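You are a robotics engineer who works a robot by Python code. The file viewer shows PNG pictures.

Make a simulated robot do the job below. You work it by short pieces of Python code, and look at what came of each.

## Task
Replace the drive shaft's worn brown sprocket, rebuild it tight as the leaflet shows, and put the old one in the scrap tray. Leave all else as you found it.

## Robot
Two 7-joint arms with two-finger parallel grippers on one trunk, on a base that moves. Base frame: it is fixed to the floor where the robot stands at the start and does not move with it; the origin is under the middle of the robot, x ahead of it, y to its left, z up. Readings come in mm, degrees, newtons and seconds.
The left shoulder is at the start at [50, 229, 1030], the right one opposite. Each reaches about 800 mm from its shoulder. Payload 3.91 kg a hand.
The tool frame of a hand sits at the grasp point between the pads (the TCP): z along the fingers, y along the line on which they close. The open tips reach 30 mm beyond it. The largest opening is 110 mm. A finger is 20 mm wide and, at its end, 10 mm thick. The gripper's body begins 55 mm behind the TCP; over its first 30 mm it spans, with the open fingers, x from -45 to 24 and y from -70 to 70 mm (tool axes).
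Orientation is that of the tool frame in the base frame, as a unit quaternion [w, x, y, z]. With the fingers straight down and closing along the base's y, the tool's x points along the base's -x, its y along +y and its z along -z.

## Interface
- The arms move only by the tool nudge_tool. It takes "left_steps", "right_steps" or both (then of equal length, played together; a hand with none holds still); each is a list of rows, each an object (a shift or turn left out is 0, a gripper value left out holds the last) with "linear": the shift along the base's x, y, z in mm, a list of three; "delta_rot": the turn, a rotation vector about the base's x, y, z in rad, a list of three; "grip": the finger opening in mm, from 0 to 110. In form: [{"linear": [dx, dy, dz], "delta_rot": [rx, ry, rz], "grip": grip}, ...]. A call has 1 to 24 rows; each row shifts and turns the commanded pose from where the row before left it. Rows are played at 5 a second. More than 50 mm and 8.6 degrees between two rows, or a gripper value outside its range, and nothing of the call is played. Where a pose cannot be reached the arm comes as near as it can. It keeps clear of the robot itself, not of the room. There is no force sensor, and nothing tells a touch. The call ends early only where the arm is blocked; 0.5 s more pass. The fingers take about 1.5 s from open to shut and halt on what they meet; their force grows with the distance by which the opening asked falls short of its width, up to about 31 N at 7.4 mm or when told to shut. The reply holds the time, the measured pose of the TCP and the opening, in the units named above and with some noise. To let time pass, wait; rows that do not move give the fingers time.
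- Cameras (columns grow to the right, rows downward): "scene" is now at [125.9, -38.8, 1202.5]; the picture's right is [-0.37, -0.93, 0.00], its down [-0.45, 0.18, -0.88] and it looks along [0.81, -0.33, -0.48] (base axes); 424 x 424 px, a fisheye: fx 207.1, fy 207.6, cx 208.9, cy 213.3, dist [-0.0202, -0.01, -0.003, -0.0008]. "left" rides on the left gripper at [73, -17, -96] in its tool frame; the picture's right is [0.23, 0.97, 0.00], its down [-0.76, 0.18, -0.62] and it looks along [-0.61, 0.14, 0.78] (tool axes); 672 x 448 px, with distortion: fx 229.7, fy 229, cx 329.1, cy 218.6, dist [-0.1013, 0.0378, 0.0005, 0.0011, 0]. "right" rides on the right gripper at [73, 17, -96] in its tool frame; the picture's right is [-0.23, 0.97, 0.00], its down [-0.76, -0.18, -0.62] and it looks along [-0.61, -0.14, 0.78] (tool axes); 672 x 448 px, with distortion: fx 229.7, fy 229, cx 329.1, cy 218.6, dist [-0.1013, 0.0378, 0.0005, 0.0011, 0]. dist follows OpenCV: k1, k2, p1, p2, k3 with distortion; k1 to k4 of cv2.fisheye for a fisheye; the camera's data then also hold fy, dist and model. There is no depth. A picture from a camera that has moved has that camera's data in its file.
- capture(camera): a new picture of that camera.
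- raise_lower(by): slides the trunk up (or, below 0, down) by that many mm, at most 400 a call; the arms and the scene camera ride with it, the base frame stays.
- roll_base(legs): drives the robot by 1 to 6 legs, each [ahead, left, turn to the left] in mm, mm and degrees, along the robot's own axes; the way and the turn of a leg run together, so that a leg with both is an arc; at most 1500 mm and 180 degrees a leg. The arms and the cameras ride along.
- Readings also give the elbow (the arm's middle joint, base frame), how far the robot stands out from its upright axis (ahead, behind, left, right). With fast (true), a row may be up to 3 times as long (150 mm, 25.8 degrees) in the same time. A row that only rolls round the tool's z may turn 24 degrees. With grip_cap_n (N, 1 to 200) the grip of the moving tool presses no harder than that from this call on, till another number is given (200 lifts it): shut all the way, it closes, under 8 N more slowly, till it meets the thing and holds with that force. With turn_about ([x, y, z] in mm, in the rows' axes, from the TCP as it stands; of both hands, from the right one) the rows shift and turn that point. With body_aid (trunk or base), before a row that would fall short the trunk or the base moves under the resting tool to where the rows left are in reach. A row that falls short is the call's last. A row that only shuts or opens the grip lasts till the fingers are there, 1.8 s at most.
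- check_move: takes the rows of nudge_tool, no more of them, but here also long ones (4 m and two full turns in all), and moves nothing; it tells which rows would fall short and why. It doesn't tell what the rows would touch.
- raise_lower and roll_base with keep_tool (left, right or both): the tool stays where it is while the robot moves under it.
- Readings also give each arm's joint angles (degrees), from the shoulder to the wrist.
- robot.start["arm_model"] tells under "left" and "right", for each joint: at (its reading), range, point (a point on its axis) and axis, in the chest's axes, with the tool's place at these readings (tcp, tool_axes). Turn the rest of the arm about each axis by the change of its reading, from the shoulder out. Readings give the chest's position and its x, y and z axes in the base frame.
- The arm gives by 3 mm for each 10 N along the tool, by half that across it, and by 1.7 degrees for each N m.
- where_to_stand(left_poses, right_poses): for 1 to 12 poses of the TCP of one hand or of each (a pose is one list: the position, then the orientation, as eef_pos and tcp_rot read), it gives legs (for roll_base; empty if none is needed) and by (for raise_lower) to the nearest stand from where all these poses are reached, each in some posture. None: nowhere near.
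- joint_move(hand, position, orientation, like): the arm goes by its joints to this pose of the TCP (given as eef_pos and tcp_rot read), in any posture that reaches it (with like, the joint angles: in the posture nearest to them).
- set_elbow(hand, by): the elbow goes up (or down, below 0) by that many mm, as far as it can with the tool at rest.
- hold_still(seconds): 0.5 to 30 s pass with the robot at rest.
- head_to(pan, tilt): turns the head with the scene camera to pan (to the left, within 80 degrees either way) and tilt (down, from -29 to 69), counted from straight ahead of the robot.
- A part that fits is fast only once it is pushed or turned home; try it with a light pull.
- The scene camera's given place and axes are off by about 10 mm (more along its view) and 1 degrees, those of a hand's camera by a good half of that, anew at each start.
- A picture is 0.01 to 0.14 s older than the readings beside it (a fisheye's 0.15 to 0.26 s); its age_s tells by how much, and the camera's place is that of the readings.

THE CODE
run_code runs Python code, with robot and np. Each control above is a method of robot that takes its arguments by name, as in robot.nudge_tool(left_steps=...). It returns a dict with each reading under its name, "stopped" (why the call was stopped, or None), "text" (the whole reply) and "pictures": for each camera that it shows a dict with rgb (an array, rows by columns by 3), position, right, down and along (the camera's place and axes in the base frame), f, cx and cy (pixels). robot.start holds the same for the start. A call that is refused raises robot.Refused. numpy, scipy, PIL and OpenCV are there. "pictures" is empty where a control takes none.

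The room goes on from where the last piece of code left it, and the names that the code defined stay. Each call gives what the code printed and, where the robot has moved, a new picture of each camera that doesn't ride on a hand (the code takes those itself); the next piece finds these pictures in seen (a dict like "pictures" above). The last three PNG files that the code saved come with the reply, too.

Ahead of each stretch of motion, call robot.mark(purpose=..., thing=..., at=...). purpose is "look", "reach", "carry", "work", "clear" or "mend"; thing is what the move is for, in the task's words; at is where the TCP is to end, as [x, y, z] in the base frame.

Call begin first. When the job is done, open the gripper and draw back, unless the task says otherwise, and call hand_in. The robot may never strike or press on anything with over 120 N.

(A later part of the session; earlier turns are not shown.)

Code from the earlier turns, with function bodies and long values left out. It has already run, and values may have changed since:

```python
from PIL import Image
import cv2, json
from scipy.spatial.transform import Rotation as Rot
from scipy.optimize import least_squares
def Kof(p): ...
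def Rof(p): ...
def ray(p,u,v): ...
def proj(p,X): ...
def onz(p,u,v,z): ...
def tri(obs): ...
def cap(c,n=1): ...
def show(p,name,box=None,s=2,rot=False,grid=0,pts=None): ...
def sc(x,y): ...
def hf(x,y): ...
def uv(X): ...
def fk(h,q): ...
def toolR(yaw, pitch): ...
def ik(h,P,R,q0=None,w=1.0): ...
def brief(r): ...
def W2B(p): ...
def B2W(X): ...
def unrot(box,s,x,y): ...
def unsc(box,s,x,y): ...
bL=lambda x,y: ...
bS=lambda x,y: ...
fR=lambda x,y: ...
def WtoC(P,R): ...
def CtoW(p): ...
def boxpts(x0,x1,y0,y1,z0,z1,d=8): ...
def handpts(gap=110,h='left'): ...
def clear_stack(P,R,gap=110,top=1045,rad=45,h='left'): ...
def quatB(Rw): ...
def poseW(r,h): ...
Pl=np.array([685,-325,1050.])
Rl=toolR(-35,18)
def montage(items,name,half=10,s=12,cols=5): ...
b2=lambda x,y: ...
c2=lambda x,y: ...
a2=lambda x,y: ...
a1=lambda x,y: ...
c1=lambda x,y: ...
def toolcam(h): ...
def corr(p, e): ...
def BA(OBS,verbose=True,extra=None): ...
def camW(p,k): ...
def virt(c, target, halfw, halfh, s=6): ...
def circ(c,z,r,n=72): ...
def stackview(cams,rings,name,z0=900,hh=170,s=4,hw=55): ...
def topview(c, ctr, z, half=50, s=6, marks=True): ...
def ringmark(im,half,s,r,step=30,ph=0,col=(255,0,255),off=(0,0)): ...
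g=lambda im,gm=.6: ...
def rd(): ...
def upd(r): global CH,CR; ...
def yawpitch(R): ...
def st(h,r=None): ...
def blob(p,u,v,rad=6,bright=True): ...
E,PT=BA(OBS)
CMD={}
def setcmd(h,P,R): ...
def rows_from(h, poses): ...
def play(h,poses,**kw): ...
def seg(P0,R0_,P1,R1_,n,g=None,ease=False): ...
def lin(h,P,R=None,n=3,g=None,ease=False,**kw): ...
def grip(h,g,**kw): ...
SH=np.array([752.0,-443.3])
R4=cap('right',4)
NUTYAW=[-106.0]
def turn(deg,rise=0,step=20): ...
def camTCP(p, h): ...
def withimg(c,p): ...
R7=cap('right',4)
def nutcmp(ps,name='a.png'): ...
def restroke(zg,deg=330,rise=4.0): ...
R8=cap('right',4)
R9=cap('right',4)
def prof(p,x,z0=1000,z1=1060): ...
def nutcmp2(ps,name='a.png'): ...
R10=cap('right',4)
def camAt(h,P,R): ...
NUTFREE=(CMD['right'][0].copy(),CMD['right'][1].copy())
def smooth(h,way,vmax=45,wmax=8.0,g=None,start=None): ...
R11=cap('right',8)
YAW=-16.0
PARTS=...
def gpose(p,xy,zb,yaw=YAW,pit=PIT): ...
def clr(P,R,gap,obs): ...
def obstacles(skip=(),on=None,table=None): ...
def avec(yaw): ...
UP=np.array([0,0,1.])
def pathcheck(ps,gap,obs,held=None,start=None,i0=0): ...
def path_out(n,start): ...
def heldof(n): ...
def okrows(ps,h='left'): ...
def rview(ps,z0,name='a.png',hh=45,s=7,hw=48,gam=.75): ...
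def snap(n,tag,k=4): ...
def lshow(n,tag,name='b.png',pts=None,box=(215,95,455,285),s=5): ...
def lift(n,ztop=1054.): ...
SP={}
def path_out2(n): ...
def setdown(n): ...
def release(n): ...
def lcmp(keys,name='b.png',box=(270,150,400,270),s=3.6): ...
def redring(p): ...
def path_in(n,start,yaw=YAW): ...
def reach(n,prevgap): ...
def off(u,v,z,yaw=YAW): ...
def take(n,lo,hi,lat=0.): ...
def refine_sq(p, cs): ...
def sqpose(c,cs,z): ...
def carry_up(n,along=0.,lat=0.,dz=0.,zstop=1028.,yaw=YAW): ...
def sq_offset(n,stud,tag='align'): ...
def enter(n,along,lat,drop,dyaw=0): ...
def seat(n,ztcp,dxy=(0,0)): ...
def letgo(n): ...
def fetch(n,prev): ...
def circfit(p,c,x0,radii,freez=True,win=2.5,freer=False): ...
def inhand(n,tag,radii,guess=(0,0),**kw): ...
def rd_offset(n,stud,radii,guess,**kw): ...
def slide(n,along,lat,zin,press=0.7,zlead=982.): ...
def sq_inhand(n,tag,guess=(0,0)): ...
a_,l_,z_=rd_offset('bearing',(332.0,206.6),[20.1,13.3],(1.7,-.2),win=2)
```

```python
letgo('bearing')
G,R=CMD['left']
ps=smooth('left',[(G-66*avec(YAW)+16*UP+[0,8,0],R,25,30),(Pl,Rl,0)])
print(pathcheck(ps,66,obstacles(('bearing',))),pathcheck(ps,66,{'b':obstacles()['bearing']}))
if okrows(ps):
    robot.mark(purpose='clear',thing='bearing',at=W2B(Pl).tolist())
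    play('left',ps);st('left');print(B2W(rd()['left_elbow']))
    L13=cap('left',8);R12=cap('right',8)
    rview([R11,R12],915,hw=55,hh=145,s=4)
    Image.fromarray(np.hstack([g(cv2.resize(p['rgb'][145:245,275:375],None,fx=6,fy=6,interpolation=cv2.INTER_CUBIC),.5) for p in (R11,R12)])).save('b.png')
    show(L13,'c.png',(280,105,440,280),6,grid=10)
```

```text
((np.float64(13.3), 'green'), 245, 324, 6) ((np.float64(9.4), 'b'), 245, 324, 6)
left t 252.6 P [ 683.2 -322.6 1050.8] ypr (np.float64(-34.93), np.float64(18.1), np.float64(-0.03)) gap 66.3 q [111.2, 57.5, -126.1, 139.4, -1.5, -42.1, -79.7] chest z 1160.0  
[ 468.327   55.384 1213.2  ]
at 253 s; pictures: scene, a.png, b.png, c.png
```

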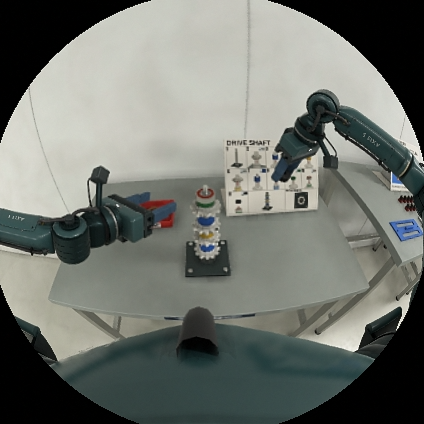

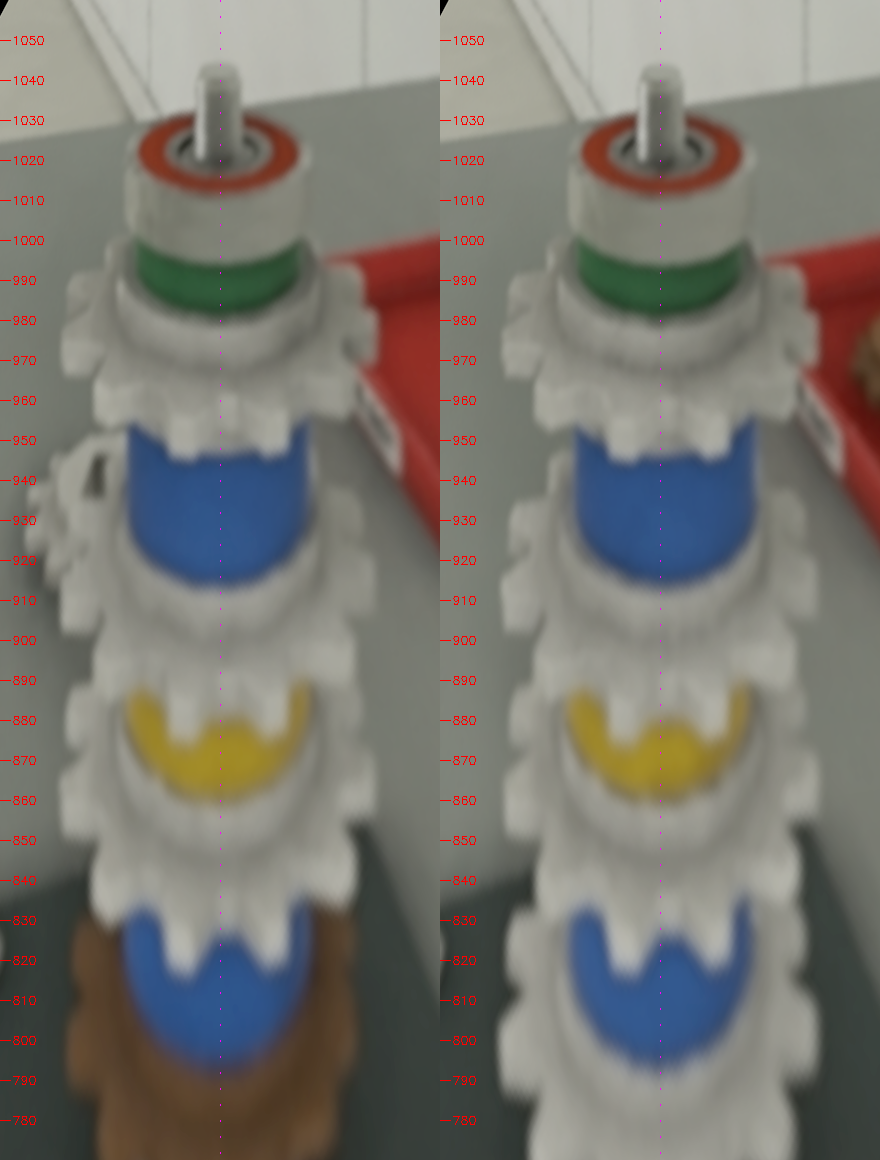

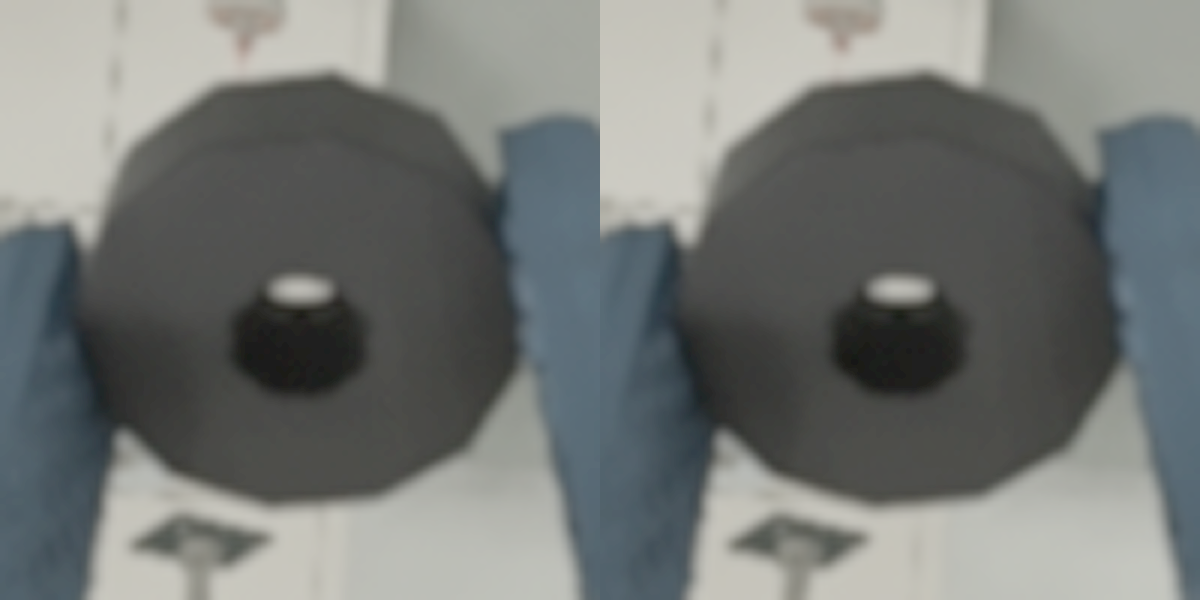

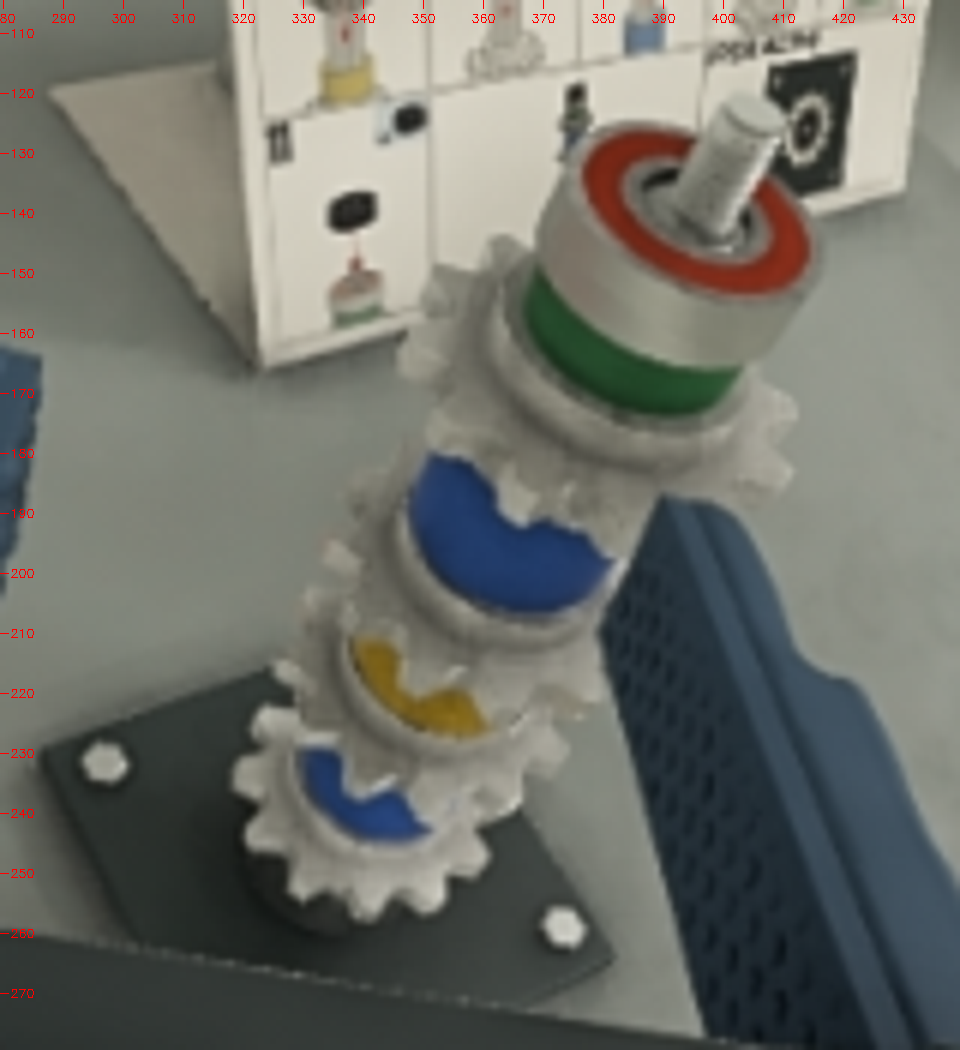

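```python
Rn=NUTFREE[1]
ps=smooth('right',[([*SH,1100],Rn,14),([*SH,1080],Rn,0,12)])
if okrows(ps,'right'):
    robot.mark(purpose='carry',thing='nut',at=W2B([*SH,1061]).tolist())
    play('right',ps);st('right')
    L14=cap('left',8);R13=cap('right',8)
    # left camera, re-anchored on the stud and bolts
    def anchor(p,obs_):
        c0=camW(p,'L')
        def f(e): return np.r_[np.ravel([proj(corr(c0,e),X)[0]-o for X,o in obs_])/.3,e[:3]/2,e[3:]/.3]
        return corr(c0,least_squares(f,np.zeros(6)).x)
    cC=anchor(L13,[(PT['bFR'],blob(L13,373.5,259,6)),(PT['bBL'],blob(L13,297,231.5,6)),(np.r_[SH,1042],(404.9,123.6))])
    def lview(ps,name='a.png',z0=1040,hh=35,hw=32,s=10,gam=.6):
        ims=[]
        for p in ps:
            im,_=virt(withimg(cC,p),np.r_[SH,z0],hw,hh,s);im=g(im,gam)
            for z in range(z0-hh+5,z0+hh,5):
                y=int((z0+hh-z)*s);cv2.line(im,(0,y),(10,y),(255,0,0));cv2.putText(im,str(z),(12,y+4),0,.4,(255,0,0))
            for x in (-20,0,20):
                for y in range(0,im.shape[0],16): im[y:y+2,int((hw+x)*s)]=(255,0,255)
            ims.append(im)
        Image.fromarray(np.hstack(ims)).save(name)
    lview([L13,L14])
    Image.fromarray(np.hstack([g(cv2.resize(p['rgb'][95:245,265:385],None,fx=5.5,fy=5.5,interpolation=cv2.INTER_CUBIC),.6) for p in (R10,R13)])).save('b.png')
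```

```text
right t 254.6 P [ 751.3 -443.8 1078.4] ypr (np.float64(-135.85), np.float64(90.0), np.float64(0.26)) gap 40.1 q [100.3, 10.6, -85.3, 71.4, -82.2, 99.4, -162.4] chest z 1160.0
at 255 s; pictures: scene, a.png, b.png
```

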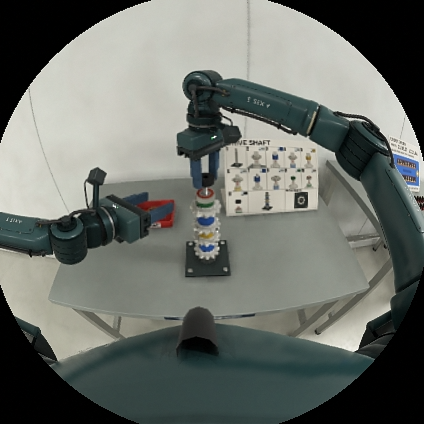

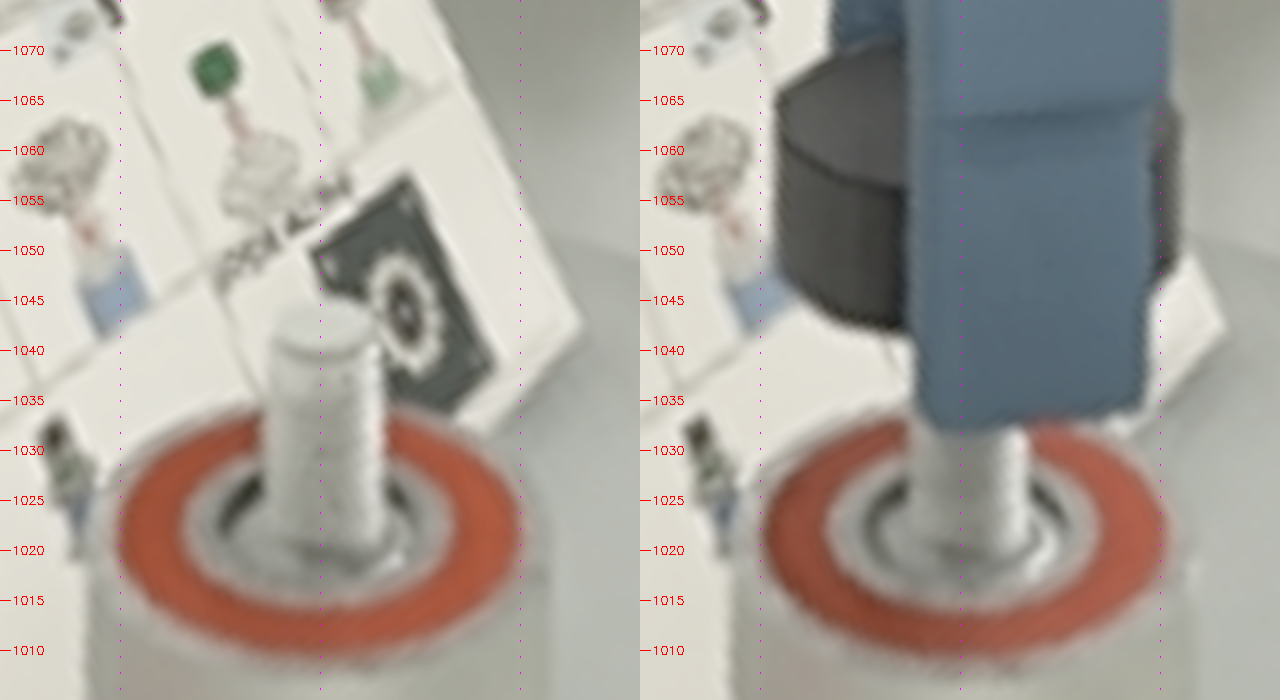

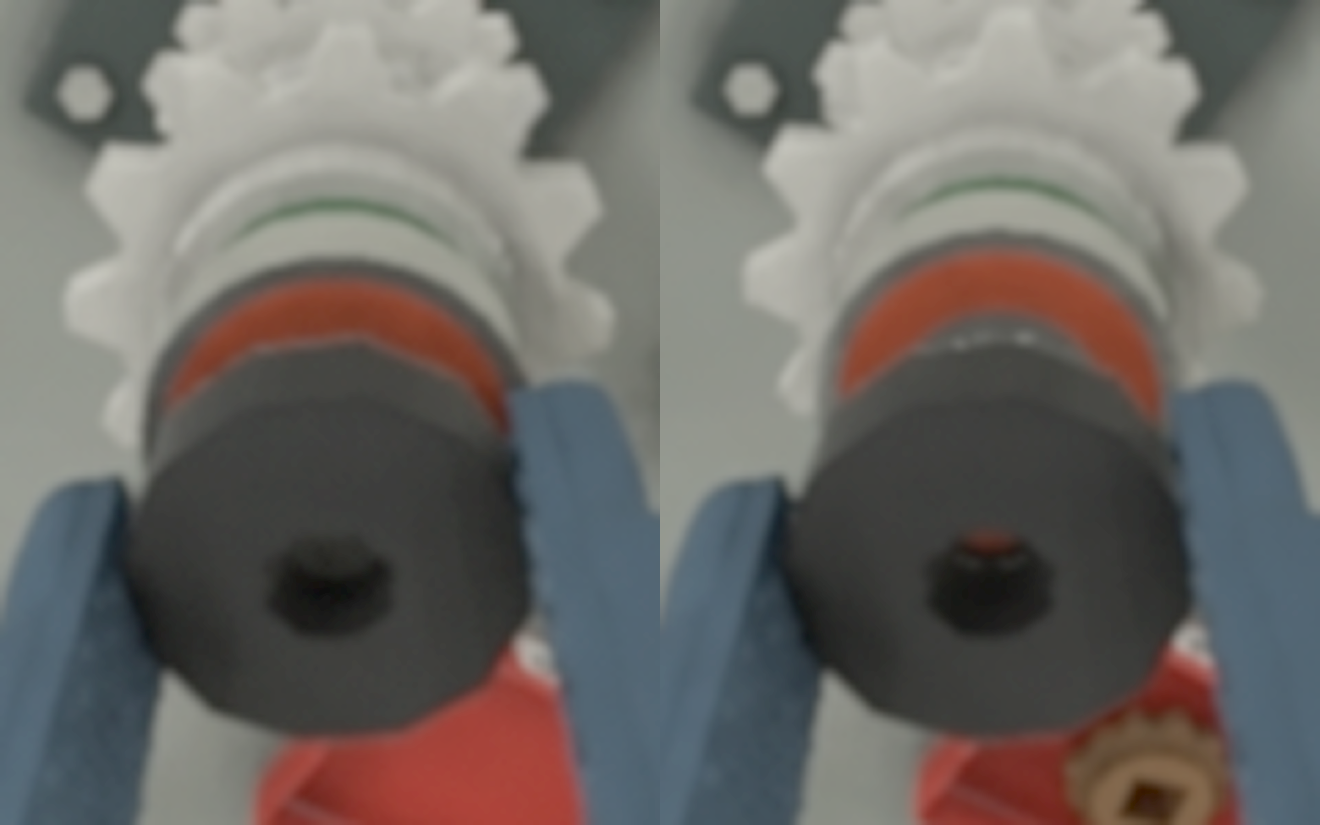

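```python
SHR=SH+[0.7,0.7]
P,R=CMD['right']
play('right',[(np.r_[SHR,1078.5],R,None)]+smooth('right',[([*SHR,1061.3],R,0,6)],start=(np.r_[SHR,1078.5],R)));st('right')
L15=cap('left',8);R14=cap('right',8)
lview([L14,L15])
def rcmp(ps,name='b.png'): Image.fromarray(np.hstack([g(cv2.resize(p['rgb'][125:240,285:365],None,fx=4.5,fy=4.5,interpolation=cv2.INTER_CUBIC),.5) for p in ps])).save(name)
rcmp([R9,R10,R14])
```

```text
right t 255.9 P [ 751.2 -443.  1062.2] ypr (np.float64(-135.85), np.float64(89.9), np.float64(0.31)) gap 40.1 q [99.8, 10.8, -87.5, 72.0, -81.8, 97.0, -162.4] chest z 1159.3
at 256 s; pictures: scene, a.png, b.png
```

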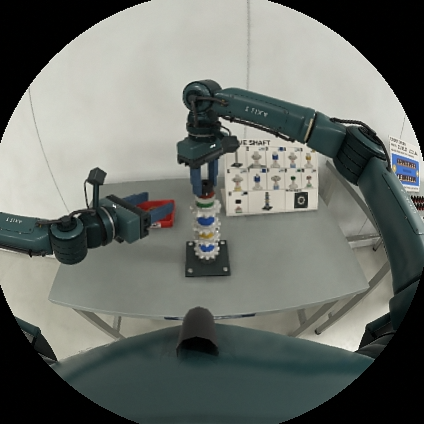

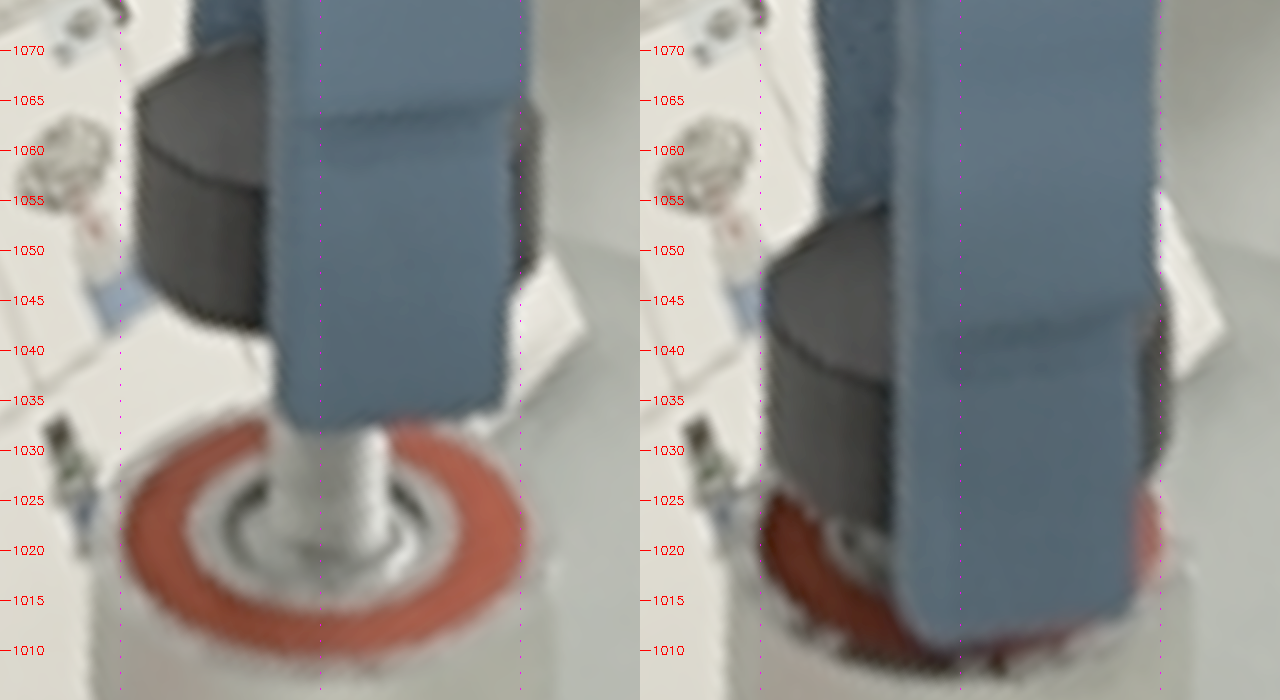

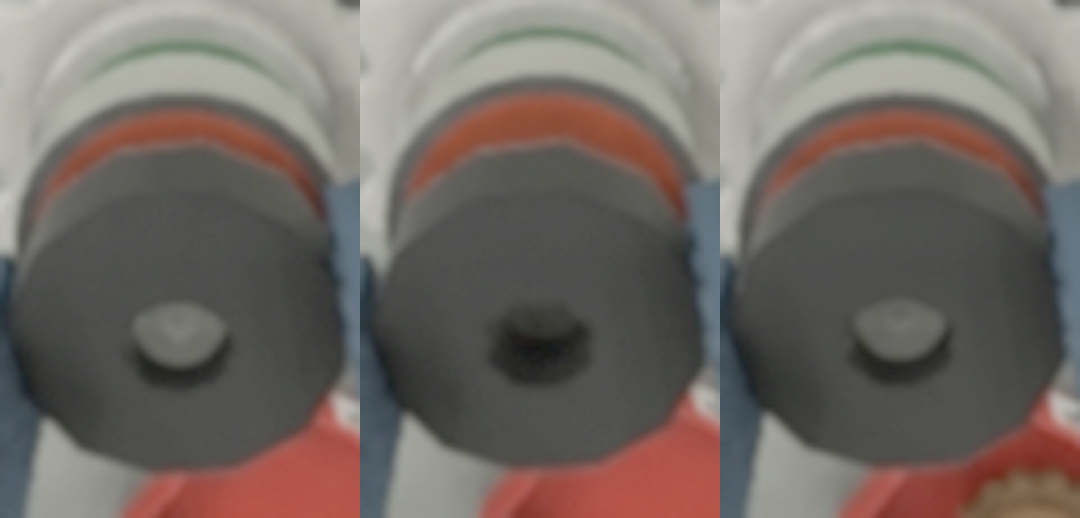

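```python
robot.mark(purpose='work',thing='screw the nut tight',at=W2B([*SHR,1056]).tolist())
def turn2(deg,press,rise,step=22):
    P0,R0_=CMD['right'];n=int(np.ceil(abs(deg)/step));poses=[]
    for i in range(1,n+1):
        poses.append((P0+[0,0,-press*min(1,i/2)+rise*i/n],Rot.from_euler('z',deg*i/n,degrees=True).as_matrix()@R0_,None))
    play('right',poses);NUTYAW[0]+=deg
    P,R=poseW(rd(),'right');lag=np.degrees(Rot.from_matrix(CMD['right'][1]@R.T).as_rotvec()[2])
    print('cmd yaw',NUTYAW[0],'lag',round(lag,2),'dP',(P-CMD['right'][0]).round(1));st('right')
turn2(-330,1.2,-1.8)
L16=cap('left',8);R15=cap('right',8)
lview([L15,L16]);rcmp([R8,R14,R15])
```

```text
cmd yaw -106.0 lag -0.14 dP [-0.8 -0.6  3.2]
right t 259.2 P [ 751.9 -443.2 1061.5] ypr (np.float64(-105.86), np.float64(90.16), np.float64(0.01)) gap 40.4 q [112.7, 9.0, -108.4, 72.4, -64.0, 83.7, 163.9] chest z 1158.7
at 259 s; pictures: scene, a.png, b.png
```

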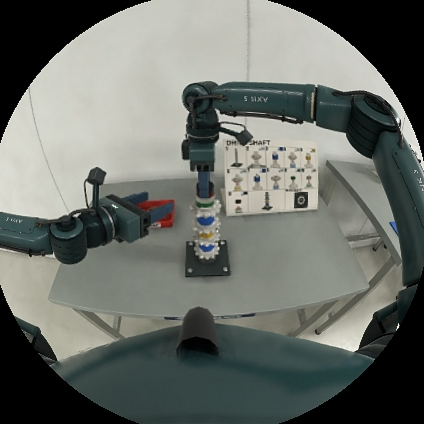

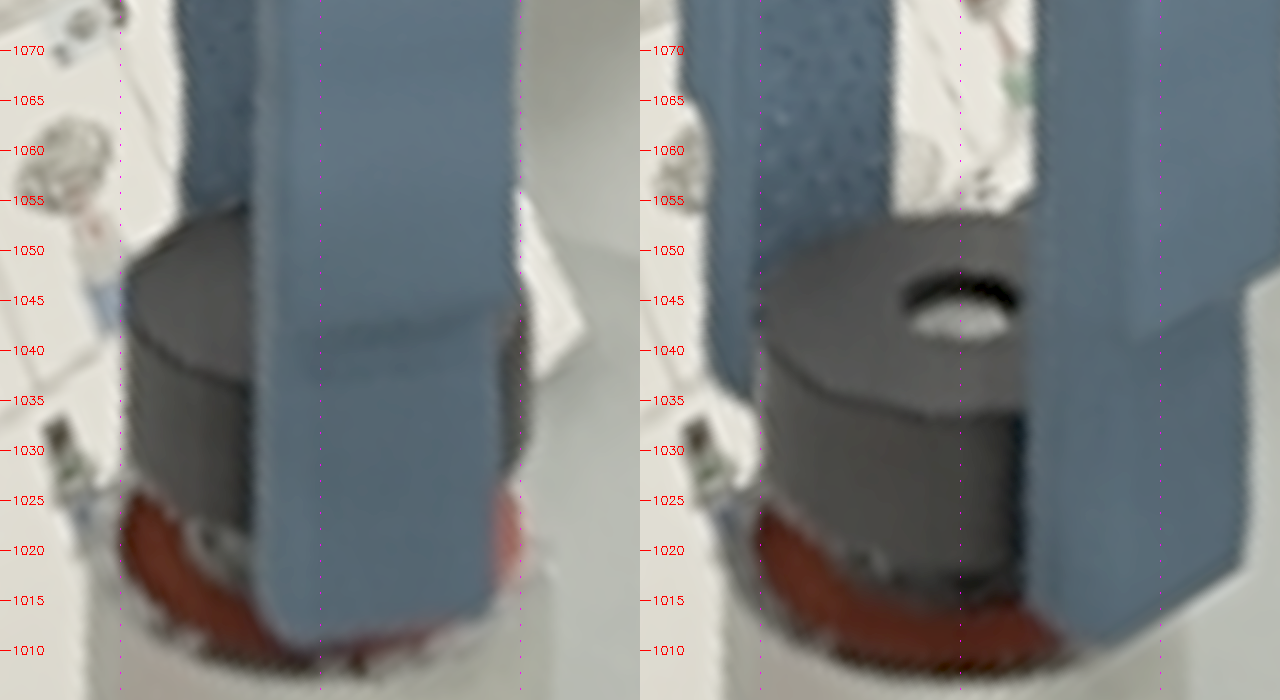

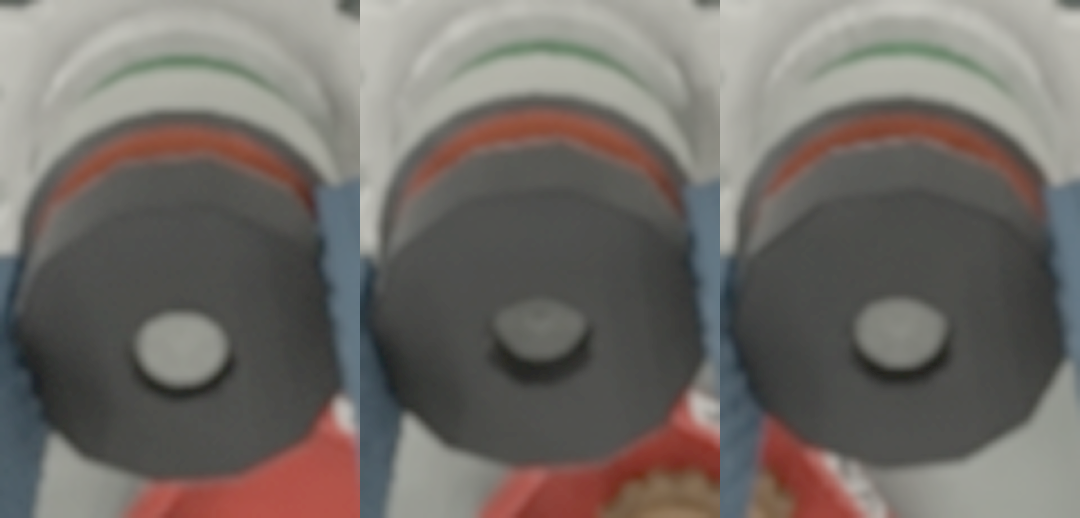

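```python
def rewind(deg,zg):
    P0,R0_=CMD['right'];xy=SH+[.3,.3]
    poses=[(np.r_[xy,zg],R0_,52),(np.r_[xy,zg],R0_,None)];n=int(np.ceil(deg/23.8))
    for i in range(1,n+1): poses.append((np.r_[xy,zg],Rot.from_euler('z',deg*i/n,degrees=True).as_matrix()@R0_,None))
    play('right',poses);NUTYAW[0]+=deg;grip('right',0);st('right')
rewind(325,1059.3)
turn2(-325,0,-1.8)
L17=cap('left',8);R16=cap('right',8)
lview([L16,L17]);rcmp([R4,R7,R16])
```

```text
right t 263.9 P [ 751.5 -443.6 1059.6] ypr (np.float64(-140.77), np.float64(90.09), np.float64(0.21)) gap 41.1 q [99.1, 11.0, -87.2, 72.6, -82.6, 96.9, -157.1] chest z 1161.2  
cmd yaw -106.0 lag 0.02 dP [-0.5 -0.1 -0.6]
right t 267.3 P [ 751.8 -443.1 1056.9] ypr (np.float64(-106.02), np.float64(90.06), np.float64(0.41)) gap 41.1 q [112.1, 9.1, -108.0, 72.4, -64.4, 83.9, 164.3] chest z 1161.9
at 267 s; pictures: scene, a.png, b.png
```

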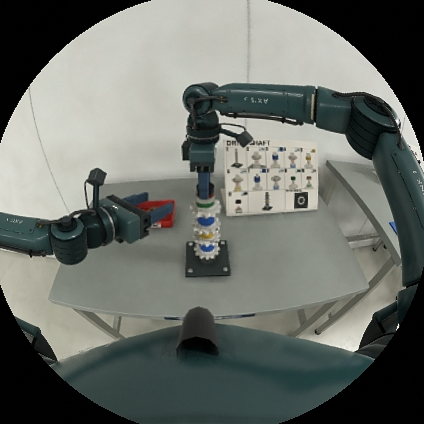

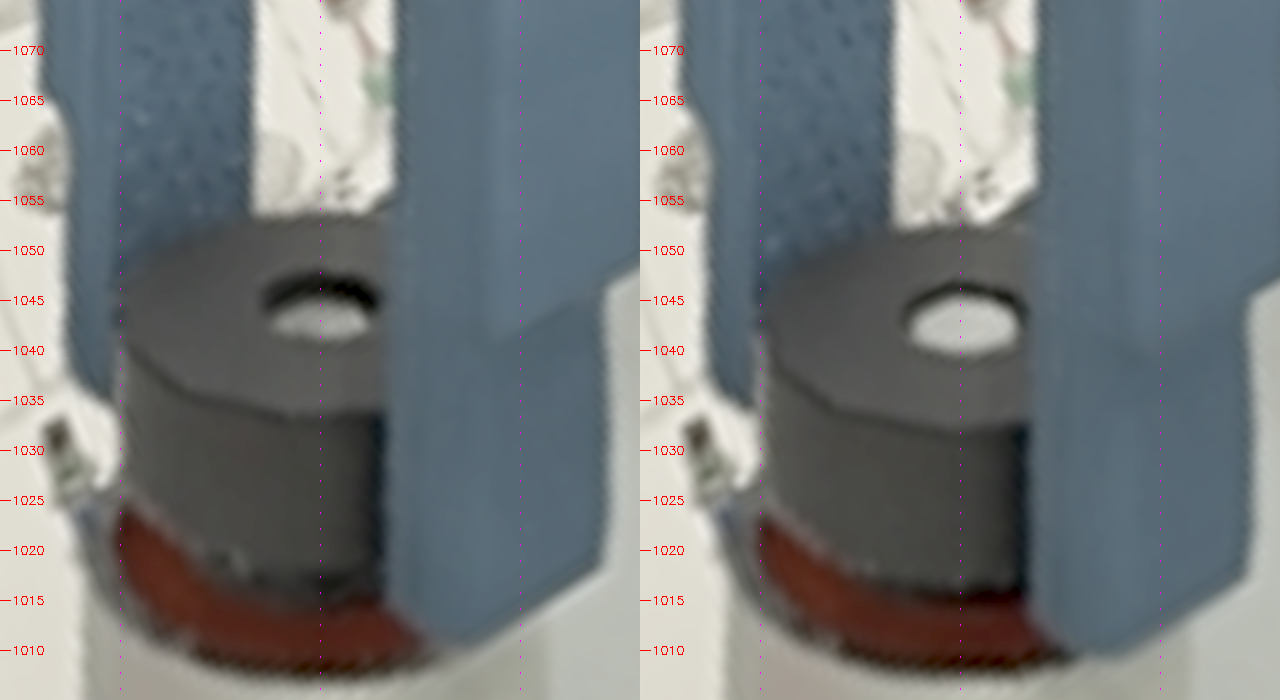

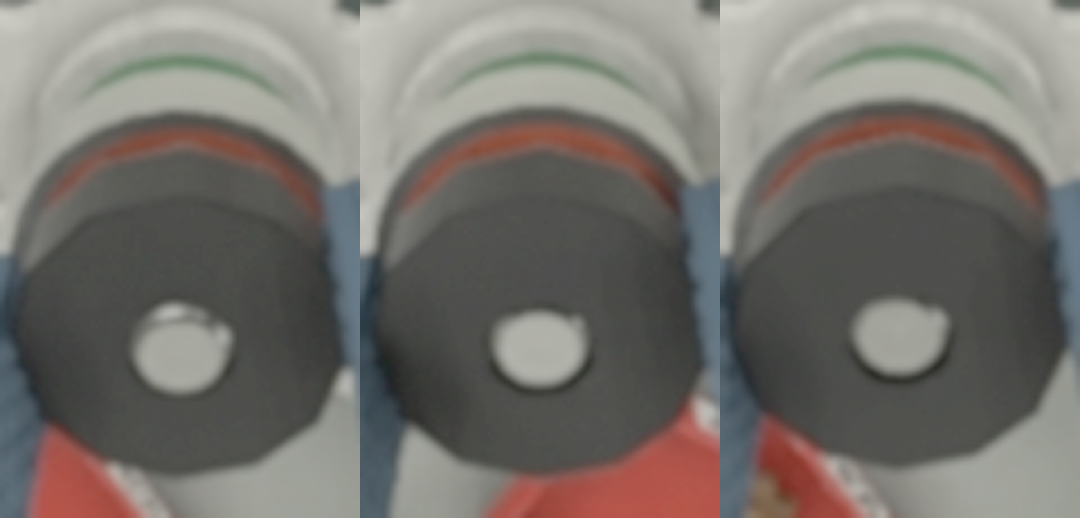

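```python
rewind(330,1057.5)
R17=cap('right',8)
turn2(-285,0,-1.6)
L18=cap('left',8);R18=cap('right',8)
lview([L17,L18]);rcmp([R4,R17,R18])
```

```text
right t 272.2 P [ 753.2 -442.4 1058.4] ypr (np.float64(-135.95), np.float64(90.0), np.float64(0.26)) gap 39.3 q [98.5, 10.7, -86.2, 72.2, -83.5, 97.5, -162.0] chest z 1158.6  
cmd yaw -61.0 lag 0.4 dP [-1.1 -1.1  1.2]
right t 275.3 P [ 751.2 -444.1 1057.1] ypr (np.float64(-61.4), np.float64(90.26), np.float64(-0.0)) gap 38.4 q [109.1, 10.1, -103.3, 72.8, -69.0, 86.5, 120.9] chest z 1160.6
at 275 s; pictures: scene, a.png, b.png
```

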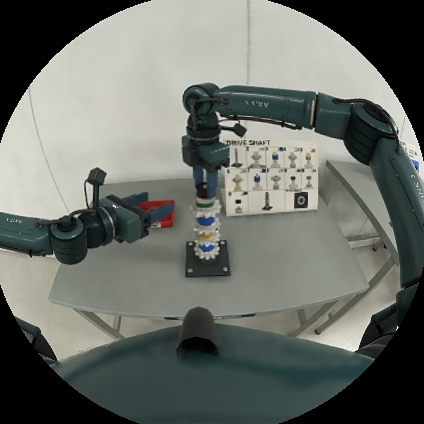

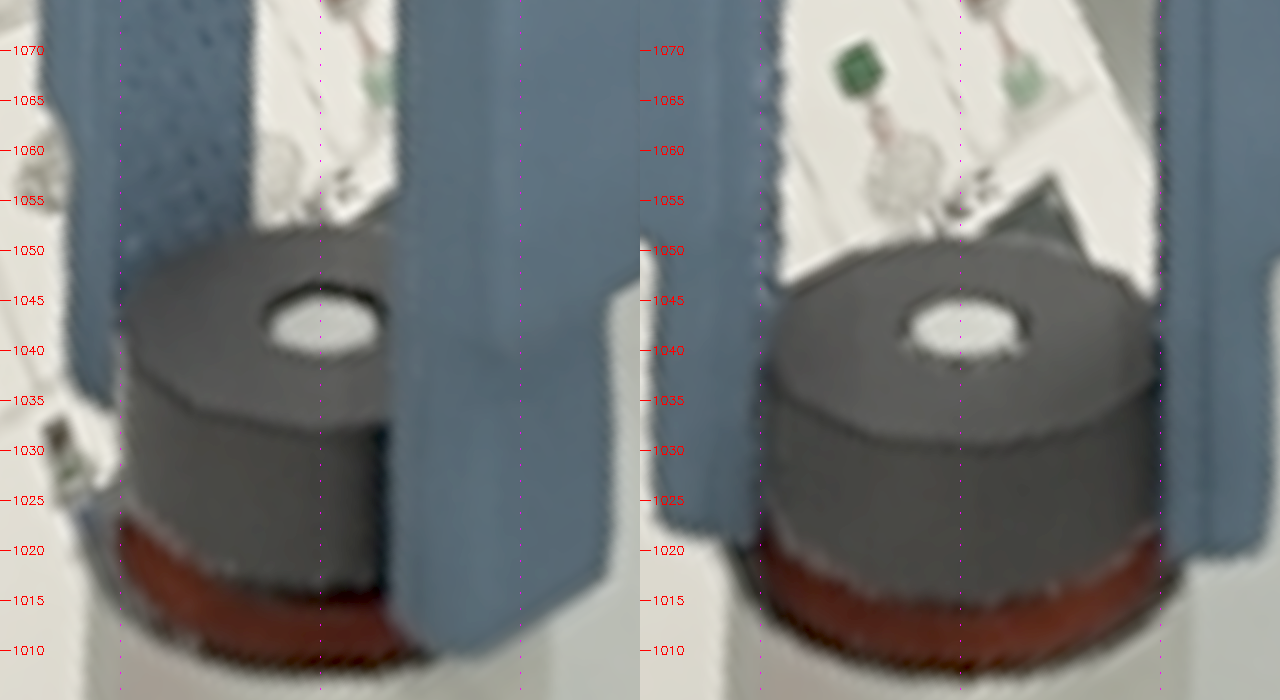

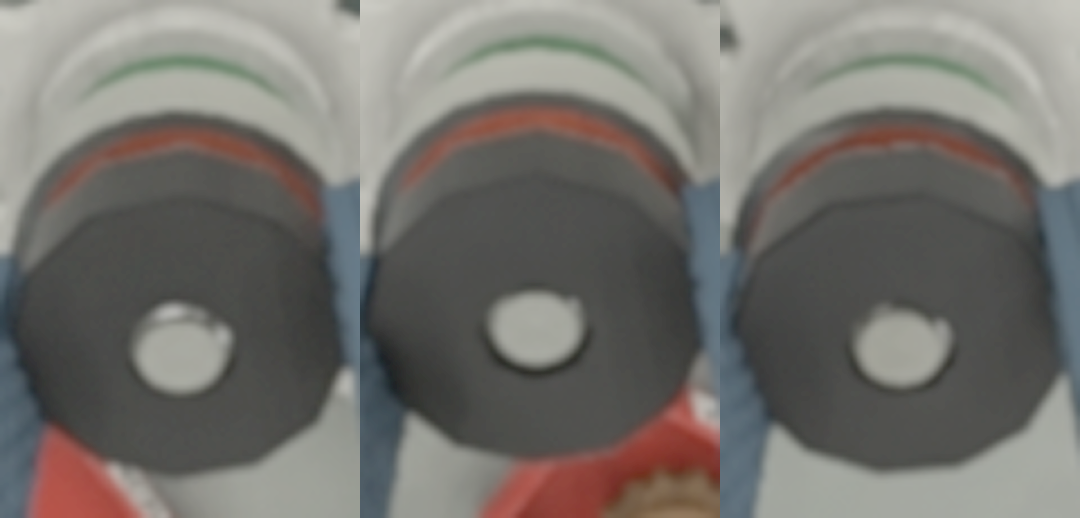

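```python
turn2(-45,0,-0.25,step=15)
R19=cap('right',8);L19=cap('left',8)
lview([L18,L19]);rcmp([R4,R18,R19])
```

```text
cmd yaw -106.0 lag 0.02 dP [-1.  -1.   1.1]
right t 276.3 P [ 751.3 -444.  1056.8] ypr (np.float64(-106.02), np.float64(90.08), np.float64(0.09)) gap 38.4 q [111.6, 9.4, -107.4, 72.7, -65.4, 84.2, 164.7] chest z 1160.6
at 276 s; pictures: scene, a.png, b.png
```

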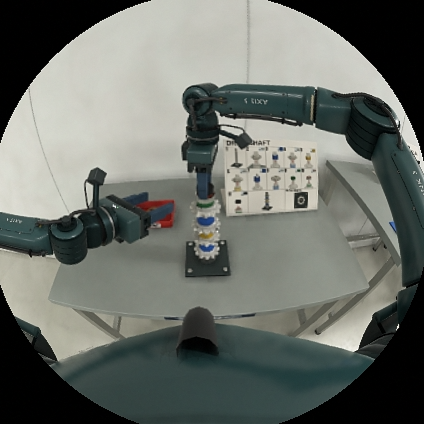

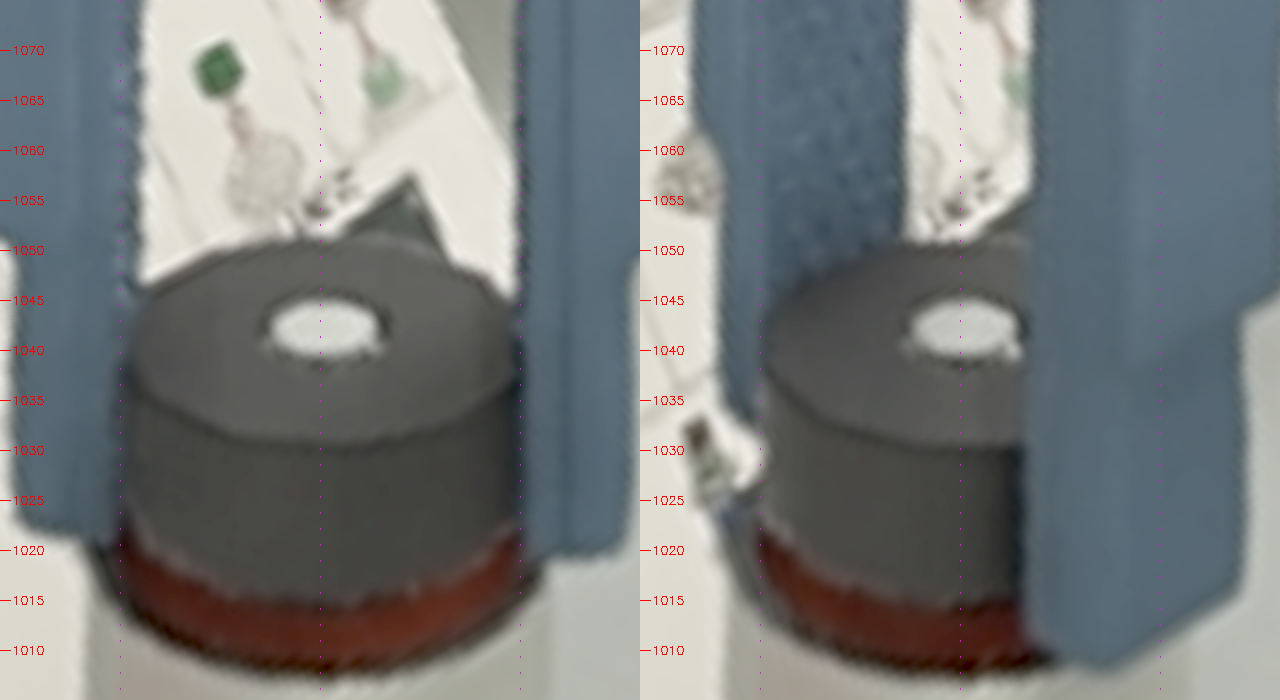

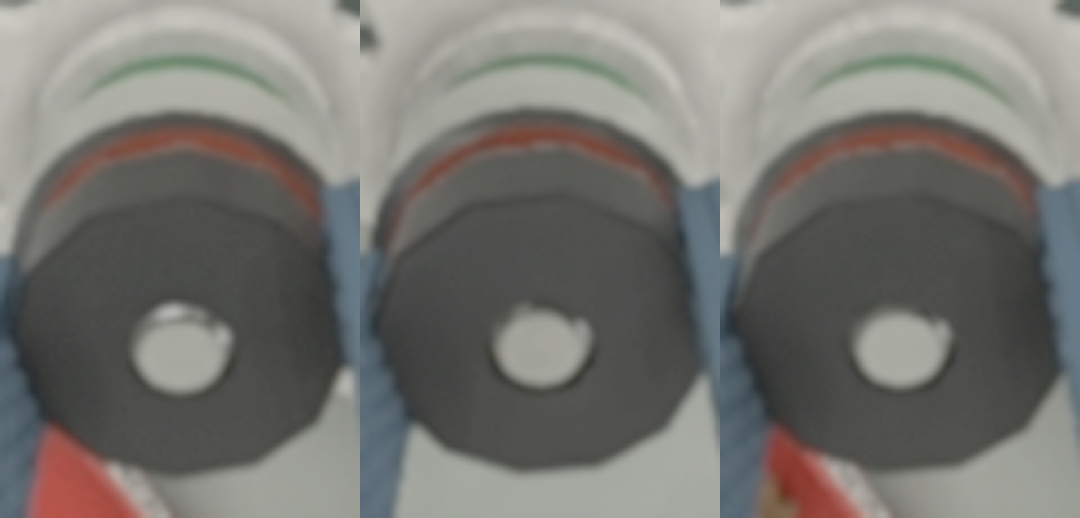

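```python
rewind(225,1056.3)
R20=cap('right',8);g0=rd()['right_finger_gap'];tot=0;RS=[]
for d in [60,30,20,20,20,20,20,20]:
    turn2(-d,0,-d/180.,step=15 if d>20 else 10);tot+=d
    P,R=poseW(rd(),'right');lag=np.degrees(Rot.from_matrix(CMD['right'][1]@R.T).as_rotvec()[2]);RS.append(cap('right',4))
    if lag<-0.55 or rd()['right_finger_gap']>g0+0.8: break
print(tot)
L20=cap('left',8)
lview([L19,L20]);rcmp([R4,R20,RS[-1]])
```

```text
right t 280.0 P [ 751.  -443.3 1057.1] ypr (np.float64(119.12), np.float64(90.15), np.float64(-0.05)) gap 38.0 q [101.3, 10.9, -90.9, 72.7, -79.9, 94.7, -57.1] chest z 1159.6  
cmd yaw 59.0 lag -0.11 dP [-1.  -0.2  0.8]
right t 281.2 P [ 751.3 -443.2 1056.8] ypr (np.float64(59.11), np.float64(90.16), np.float64(0.03)) gap 37.9 q [103.3, 10.7, -94.4, 72.5, -76.9, 92.4, 2.2] chest z 1160.6  
cmd yaw 29.0 lag -0.56 dP [-1.1 -0.3  0.8]
right t 282.0 P [ 751.2 -443.3 1056.6] ypr (np.float64(29.56), np.float64(90.25), np.float64(0.03)) gap 37.9 q [104.3, 10.7, -95.8, 72.5, -75.6, 91.5, 31.5] chest z 1160.5  
90
at 282 s; pictures: scene, a.png, b.png
```

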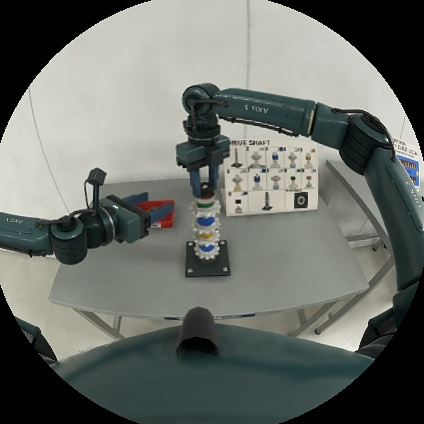

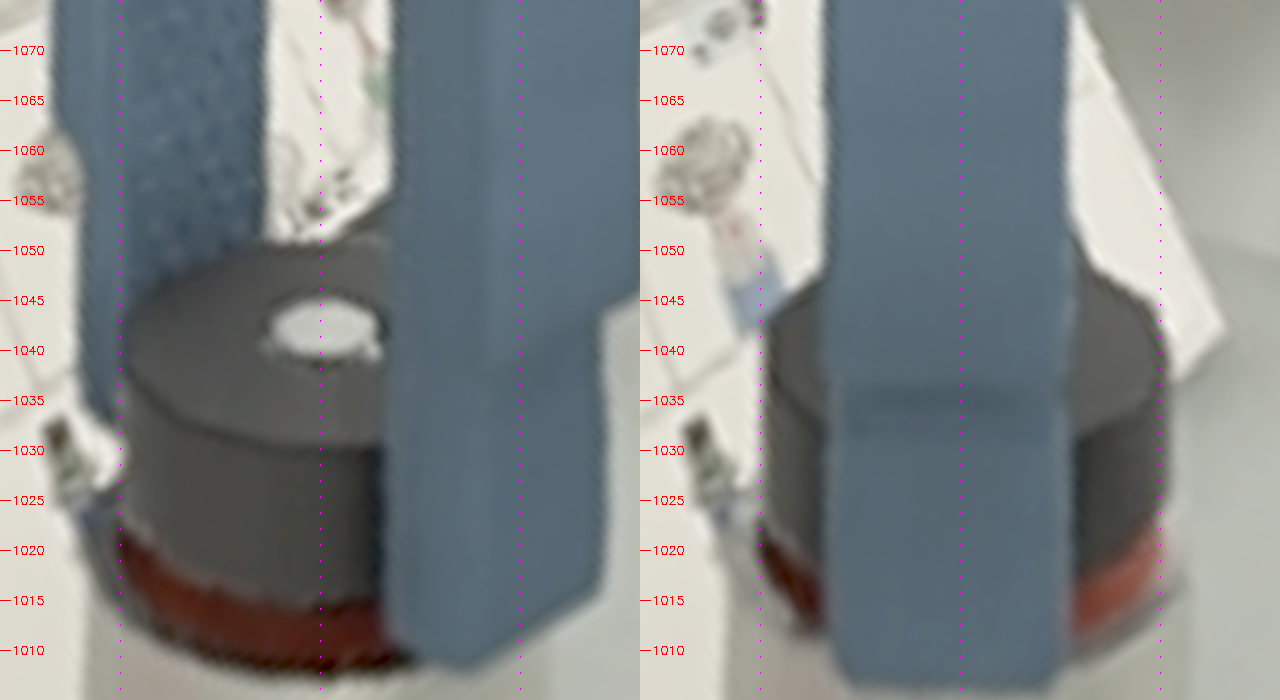

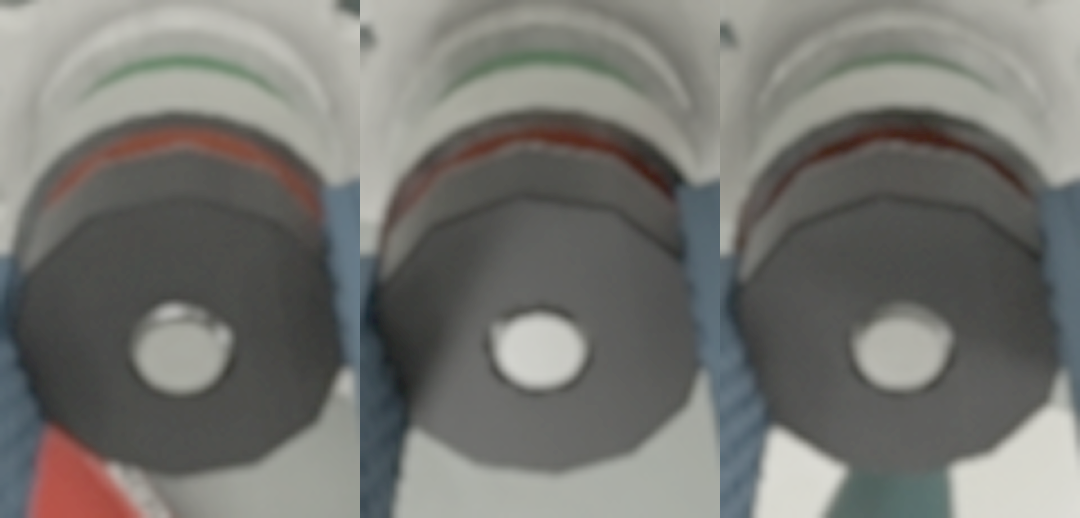

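```python
for i in range(5):
    turn2(-8,0,0,step=4);tot+=8
    P,R=poseW(rd(),'right');lag=np.degrees(Rot.from_matrix(CMD['right'][1]@R.T).as_rotvec()[2]);RS.append(cap('right',4))
    if lag<-1.5 or rd()['right_finger_gap']>g0+1.0: break
print(tot)
L21=cap('left',8)
lview([L20,L21]);rcmp([R20]+RS[-3:])
```

```text
cmd yaw 21.0 lag -1.35 dP [ 1.3 -0.1  0. ]
right t 283.4 P [ 753.6 -443.1 1055.8] ypr (np.float64(22.35), np.float64(90.22), np.float64(-0.06)) gap 39.2 q [104.5, 10.6, -96.2, 72.4, -75.3, 91.2, 38.7] chest z 1161.2  
98
at 283 s; pictures: scene, a.png, b.png
```

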